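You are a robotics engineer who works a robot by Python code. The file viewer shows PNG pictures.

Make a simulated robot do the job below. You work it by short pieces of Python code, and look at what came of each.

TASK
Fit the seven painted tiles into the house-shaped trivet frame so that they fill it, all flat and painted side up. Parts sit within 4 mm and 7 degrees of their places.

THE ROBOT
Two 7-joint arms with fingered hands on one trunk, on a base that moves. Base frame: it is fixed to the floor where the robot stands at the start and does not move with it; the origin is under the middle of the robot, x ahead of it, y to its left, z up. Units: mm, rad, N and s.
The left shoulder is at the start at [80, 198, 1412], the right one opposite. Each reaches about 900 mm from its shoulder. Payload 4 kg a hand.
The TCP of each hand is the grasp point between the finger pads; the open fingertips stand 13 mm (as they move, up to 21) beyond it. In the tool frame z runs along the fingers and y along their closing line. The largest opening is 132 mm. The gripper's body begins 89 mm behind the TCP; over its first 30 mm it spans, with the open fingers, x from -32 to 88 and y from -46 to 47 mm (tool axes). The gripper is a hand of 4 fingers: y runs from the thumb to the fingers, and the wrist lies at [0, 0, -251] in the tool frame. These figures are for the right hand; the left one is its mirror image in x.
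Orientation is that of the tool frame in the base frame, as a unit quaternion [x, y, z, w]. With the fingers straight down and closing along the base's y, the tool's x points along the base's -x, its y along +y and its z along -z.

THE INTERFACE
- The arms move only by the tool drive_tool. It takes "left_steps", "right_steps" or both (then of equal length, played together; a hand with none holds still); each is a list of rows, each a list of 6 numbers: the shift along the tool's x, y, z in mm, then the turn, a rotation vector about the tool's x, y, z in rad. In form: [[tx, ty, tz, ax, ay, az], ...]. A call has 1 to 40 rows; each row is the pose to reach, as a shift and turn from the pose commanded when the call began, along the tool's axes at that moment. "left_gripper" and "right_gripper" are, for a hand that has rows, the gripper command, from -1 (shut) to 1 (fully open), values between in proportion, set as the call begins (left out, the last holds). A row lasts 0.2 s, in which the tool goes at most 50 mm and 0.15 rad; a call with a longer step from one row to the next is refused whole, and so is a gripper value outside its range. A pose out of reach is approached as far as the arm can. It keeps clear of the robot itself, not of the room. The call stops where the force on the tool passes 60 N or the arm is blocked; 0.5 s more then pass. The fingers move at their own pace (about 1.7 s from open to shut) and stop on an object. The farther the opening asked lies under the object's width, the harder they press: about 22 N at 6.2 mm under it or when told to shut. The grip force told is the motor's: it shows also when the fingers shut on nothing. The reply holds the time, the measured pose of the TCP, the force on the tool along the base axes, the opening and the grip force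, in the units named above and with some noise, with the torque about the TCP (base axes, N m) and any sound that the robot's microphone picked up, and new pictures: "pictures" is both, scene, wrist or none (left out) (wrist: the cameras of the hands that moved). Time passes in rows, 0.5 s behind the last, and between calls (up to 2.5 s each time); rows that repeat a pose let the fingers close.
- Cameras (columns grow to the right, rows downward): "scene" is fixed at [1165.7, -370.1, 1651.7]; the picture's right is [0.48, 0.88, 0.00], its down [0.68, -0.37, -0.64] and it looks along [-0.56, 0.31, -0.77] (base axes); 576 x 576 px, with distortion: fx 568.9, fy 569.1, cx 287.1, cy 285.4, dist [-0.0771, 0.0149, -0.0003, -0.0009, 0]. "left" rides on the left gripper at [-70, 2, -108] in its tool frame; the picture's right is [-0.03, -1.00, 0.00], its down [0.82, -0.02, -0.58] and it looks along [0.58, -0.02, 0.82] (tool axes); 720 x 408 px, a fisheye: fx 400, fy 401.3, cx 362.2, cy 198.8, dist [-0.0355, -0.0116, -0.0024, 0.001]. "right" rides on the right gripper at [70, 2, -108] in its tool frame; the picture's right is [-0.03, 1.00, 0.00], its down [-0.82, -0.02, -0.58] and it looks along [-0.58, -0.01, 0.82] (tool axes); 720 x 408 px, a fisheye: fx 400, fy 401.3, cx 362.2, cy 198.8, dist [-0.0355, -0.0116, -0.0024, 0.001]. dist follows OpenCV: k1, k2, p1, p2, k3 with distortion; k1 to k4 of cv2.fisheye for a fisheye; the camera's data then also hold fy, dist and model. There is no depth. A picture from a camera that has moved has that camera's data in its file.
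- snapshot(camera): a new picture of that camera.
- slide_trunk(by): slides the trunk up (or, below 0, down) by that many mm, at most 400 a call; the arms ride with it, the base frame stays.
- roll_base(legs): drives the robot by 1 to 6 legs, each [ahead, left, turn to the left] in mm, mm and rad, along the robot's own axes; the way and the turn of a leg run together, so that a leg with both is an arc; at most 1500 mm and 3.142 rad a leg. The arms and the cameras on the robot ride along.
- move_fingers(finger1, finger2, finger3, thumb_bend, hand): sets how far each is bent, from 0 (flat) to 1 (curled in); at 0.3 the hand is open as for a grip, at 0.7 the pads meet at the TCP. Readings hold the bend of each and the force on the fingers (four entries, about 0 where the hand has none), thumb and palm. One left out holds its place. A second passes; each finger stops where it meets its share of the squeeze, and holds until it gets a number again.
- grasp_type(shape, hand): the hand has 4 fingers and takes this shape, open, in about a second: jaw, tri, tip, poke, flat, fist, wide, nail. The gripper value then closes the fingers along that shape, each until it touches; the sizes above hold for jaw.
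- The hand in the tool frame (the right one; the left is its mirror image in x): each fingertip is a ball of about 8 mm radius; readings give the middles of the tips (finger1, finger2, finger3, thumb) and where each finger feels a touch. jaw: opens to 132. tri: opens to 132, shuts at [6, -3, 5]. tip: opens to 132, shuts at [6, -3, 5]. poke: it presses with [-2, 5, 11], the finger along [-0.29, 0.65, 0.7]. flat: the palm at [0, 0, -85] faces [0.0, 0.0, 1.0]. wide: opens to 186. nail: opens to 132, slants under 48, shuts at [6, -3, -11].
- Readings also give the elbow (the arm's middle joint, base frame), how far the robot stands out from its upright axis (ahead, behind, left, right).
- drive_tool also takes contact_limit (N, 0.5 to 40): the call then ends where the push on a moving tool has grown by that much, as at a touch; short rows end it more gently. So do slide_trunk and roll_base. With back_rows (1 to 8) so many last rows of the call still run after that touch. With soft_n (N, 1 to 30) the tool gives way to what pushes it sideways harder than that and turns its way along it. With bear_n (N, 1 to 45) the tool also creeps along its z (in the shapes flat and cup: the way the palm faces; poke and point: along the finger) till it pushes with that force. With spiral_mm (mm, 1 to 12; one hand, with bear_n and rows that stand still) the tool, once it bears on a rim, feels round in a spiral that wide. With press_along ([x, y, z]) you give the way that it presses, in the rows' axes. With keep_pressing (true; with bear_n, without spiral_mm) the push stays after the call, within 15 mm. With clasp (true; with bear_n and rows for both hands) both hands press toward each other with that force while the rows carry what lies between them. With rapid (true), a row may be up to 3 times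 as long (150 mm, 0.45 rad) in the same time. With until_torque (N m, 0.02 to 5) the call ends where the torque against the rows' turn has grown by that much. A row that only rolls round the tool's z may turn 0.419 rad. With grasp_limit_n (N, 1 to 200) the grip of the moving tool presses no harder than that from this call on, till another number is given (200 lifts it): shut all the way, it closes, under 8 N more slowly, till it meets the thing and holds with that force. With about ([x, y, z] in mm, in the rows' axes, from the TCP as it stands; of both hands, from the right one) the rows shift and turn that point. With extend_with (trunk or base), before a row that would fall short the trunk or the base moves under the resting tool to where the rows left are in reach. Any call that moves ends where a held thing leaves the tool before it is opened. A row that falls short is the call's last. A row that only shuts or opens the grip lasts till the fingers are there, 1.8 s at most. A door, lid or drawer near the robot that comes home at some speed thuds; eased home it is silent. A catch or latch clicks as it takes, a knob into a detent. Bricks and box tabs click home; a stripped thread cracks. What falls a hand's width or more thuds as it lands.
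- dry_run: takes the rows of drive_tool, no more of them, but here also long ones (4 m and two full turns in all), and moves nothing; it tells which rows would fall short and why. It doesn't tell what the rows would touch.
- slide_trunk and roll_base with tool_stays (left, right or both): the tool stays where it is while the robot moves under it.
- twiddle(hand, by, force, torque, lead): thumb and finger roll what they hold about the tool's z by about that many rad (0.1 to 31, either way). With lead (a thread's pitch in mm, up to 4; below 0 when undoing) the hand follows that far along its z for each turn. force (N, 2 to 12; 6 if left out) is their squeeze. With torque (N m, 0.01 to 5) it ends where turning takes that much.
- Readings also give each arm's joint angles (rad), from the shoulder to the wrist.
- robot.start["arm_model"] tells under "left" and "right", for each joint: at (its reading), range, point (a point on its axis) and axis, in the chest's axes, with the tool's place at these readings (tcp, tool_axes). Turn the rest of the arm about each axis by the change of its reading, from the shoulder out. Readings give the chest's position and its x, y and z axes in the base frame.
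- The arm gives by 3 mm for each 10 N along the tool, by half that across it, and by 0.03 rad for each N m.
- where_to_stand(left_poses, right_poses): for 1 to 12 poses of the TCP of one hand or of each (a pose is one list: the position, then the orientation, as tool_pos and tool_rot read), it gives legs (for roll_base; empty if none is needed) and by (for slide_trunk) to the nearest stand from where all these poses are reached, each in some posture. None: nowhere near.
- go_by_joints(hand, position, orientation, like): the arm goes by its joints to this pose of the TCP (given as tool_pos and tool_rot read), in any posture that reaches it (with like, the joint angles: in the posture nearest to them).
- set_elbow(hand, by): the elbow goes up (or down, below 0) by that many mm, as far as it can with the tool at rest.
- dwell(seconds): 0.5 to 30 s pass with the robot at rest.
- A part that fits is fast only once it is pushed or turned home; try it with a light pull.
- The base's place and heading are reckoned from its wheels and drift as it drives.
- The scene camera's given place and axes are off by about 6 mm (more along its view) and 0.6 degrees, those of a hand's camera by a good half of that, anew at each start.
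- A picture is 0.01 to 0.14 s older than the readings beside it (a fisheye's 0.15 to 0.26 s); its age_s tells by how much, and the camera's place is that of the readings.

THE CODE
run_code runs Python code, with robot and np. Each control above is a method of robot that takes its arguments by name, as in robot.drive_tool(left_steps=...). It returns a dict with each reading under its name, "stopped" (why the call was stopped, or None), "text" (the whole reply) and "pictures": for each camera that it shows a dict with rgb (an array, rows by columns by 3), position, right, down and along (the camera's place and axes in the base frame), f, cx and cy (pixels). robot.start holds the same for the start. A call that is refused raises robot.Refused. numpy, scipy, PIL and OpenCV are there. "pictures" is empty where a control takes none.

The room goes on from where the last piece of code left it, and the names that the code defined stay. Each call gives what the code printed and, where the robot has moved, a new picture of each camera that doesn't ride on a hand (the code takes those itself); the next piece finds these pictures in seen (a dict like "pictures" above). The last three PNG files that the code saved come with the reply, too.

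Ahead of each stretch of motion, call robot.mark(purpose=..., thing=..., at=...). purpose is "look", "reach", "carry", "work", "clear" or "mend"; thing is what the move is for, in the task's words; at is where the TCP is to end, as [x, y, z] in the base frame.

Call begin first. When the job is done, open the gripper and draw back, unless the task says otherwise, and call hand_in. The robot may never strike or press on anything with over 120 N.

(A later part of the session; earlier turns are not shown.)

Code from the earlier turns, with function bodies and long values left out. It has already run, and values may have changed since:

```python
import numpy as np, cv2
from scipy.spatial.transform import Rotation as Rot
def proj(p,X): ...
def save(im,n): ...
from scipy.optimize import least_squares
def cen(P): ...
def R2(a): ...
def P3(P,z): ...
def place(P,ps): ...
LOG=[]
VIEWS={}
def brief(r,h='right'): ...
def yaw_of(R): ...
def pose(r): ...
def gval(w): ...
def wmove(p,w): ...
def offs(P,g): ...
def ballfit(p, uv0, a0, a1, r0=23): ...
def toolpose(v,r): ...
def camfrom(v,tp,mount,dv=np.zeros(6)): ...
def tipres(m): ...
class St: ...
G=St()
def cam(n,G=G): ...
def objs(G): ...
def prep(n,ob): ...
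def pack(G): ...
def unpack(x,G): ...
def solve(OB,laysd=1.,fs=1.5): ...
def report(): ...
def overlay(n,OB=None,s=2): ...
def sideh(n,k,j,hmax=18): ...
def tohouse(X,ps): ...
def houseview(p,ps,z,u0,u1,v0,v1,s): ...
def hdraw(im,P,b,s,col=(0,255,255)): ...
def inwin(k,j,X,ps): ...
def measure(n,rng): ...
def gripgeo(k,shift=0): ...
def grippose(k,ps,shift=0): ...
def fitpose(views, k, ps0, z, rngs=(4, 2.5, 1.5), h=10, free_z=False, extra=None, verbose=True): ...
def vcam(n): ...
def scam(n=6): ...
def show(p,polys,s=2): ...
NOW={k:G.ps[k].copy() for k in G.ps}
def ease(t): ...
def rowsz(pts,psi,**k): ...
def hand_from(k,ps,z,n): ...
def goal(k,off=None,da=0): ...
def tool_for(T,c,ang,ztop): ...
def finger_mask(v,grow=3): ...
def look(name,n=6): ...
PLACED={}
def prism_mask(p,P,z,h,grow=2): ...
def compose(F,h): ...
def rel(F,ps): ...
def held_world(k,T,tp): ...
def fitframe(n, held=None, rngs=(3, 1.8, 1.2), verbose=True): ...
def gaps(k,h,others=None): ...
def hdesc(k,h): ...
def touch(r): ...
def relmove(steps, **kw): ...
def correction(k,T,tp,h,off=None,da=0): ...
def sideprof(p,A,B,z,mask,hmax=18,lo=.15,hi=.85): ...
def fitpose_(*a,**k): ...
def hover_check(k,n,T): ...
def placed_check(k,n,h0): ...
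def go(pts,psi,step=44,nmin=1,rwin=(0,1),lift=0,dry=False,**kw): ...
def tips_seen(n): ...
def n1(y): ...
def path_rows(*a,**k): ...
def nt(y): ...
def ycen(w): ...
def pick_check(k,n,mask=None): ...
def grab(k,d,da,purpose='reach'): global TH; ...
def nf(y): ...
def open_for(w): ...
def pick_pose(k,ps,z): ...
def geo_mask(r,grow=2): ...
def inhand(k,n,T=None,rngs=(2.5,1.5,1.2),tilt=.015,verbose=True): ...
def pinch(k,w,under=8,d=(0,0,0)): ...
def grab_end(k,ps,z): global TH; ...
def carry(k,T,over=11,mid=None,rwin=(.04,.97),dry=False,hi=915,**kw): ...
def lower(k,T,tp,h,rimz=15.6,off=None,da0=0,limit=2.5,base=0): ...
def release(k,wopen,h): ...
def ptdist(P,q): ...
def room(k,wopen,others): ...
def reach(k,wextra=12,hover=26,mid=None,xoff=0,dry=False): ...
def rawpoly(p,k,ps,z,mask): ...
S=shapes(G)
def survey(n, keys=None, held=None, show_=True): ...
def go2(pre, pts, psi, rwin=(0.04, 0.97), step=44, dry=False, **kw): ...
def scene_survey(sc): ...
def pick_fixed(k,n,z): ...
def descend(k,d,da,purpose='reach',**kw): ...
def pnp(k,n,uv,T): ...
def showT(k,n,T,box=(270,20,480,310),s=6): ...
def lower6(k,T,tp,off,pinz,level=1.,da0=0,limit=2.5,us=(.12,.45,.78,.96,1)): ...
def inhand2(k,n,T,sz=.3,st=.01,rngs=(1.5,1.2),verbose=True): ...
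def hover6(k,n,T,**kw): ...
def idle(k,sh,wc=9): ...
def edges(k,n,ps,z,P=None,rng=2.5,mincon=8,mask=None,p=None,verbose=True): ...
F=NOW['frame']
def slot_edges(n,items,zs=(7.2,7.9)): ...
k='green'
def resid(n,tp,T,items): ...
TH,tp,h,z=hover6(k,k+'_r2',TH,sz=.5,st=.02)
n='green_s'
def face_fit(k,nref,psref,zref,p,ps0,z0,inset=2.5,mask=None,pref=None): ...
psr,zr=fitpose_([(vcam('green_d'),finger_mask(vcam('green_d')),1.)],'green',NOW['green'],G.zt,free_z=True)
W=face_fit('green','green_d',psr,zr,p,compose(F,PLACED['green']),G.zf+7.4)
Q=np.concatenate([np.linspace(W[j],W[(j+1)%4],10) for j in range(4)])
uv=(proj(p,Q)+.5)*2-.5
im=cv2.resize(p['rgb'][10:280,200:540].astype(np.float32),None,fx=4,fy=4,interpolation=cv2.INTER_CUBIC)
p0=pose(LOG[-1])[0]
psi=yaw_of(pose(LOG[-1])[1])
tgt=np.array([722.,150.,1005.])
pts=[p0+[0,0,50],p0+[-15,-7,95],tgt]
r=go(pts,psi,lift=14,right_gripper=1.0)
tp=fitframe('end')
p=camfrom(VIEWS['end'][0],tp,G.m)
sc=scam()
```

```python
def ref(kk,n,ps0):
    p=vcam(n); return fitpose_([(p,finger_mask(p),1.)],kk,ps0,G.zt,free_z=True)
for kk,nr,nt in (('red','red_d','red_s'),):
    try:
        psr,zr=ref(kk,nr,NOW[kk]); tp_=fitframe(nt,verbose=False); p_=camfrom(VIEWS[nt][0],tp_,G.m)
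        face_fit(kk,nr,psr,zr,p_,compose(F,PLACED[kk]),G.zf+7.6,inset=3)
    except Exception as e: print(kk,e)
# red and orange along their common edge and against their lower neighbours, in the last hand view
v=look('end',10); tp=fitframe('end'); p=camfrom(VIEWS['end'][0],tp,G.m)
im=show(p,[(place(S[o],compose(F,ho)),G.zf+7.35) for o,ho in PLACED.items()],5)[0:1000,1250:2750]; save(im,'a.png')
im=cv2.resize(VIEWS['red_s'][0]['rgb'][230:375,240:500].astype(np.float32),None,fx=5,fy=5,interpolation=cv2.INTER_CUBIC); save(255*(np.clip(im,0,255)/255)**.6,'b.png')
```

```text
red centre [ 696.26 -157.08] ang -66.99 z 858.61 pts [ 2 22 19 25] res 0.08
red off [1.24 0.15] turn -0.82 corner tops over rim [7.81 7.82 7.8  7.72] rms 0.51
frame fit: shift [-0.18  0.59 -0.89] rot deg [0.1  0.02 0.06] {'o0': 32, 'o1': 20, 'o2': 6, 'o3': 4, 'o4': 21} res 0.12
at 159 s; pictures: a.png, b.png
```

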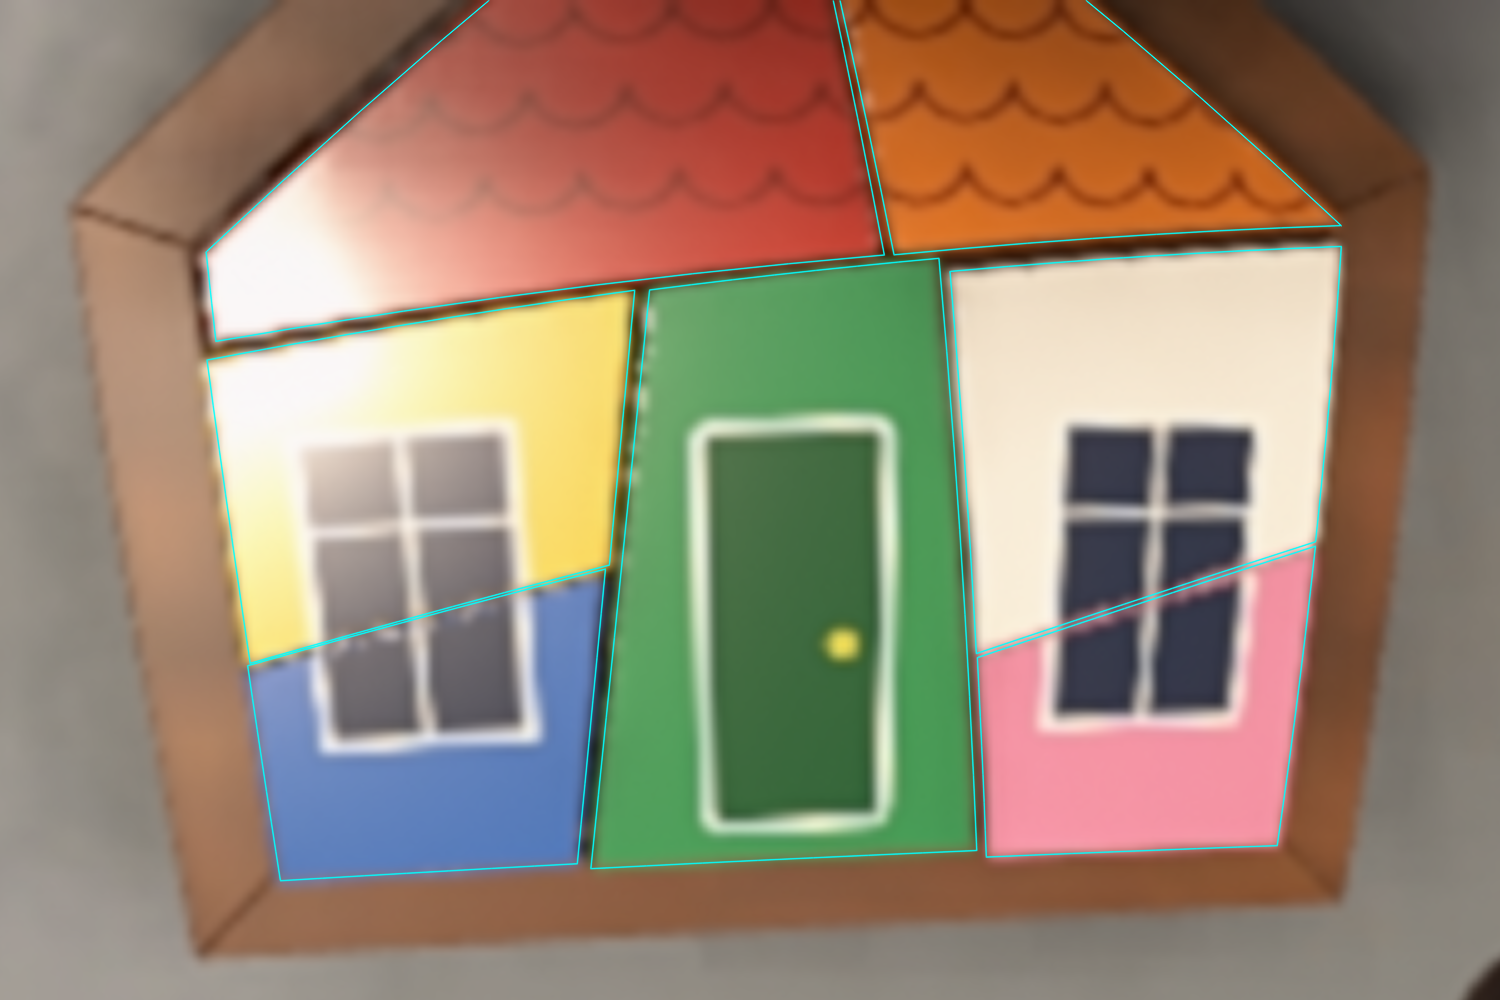

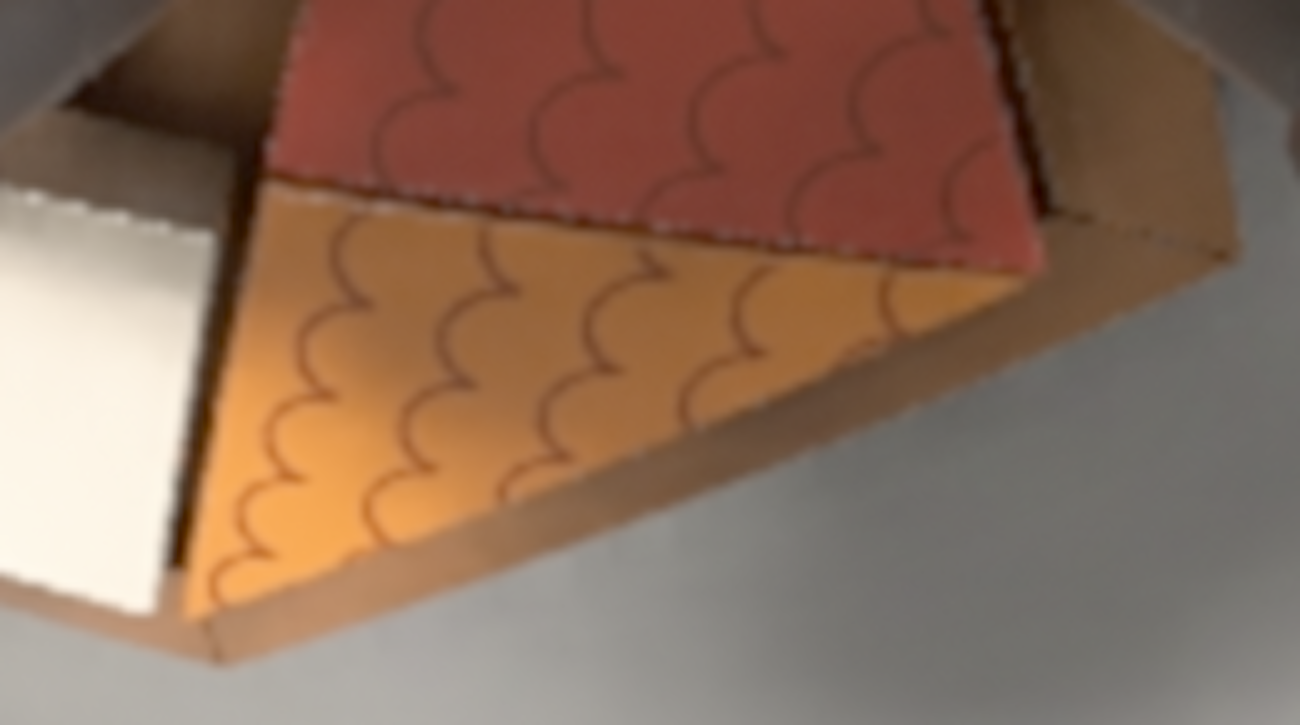

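Request:
hand_in()

```text
Handed in.
```

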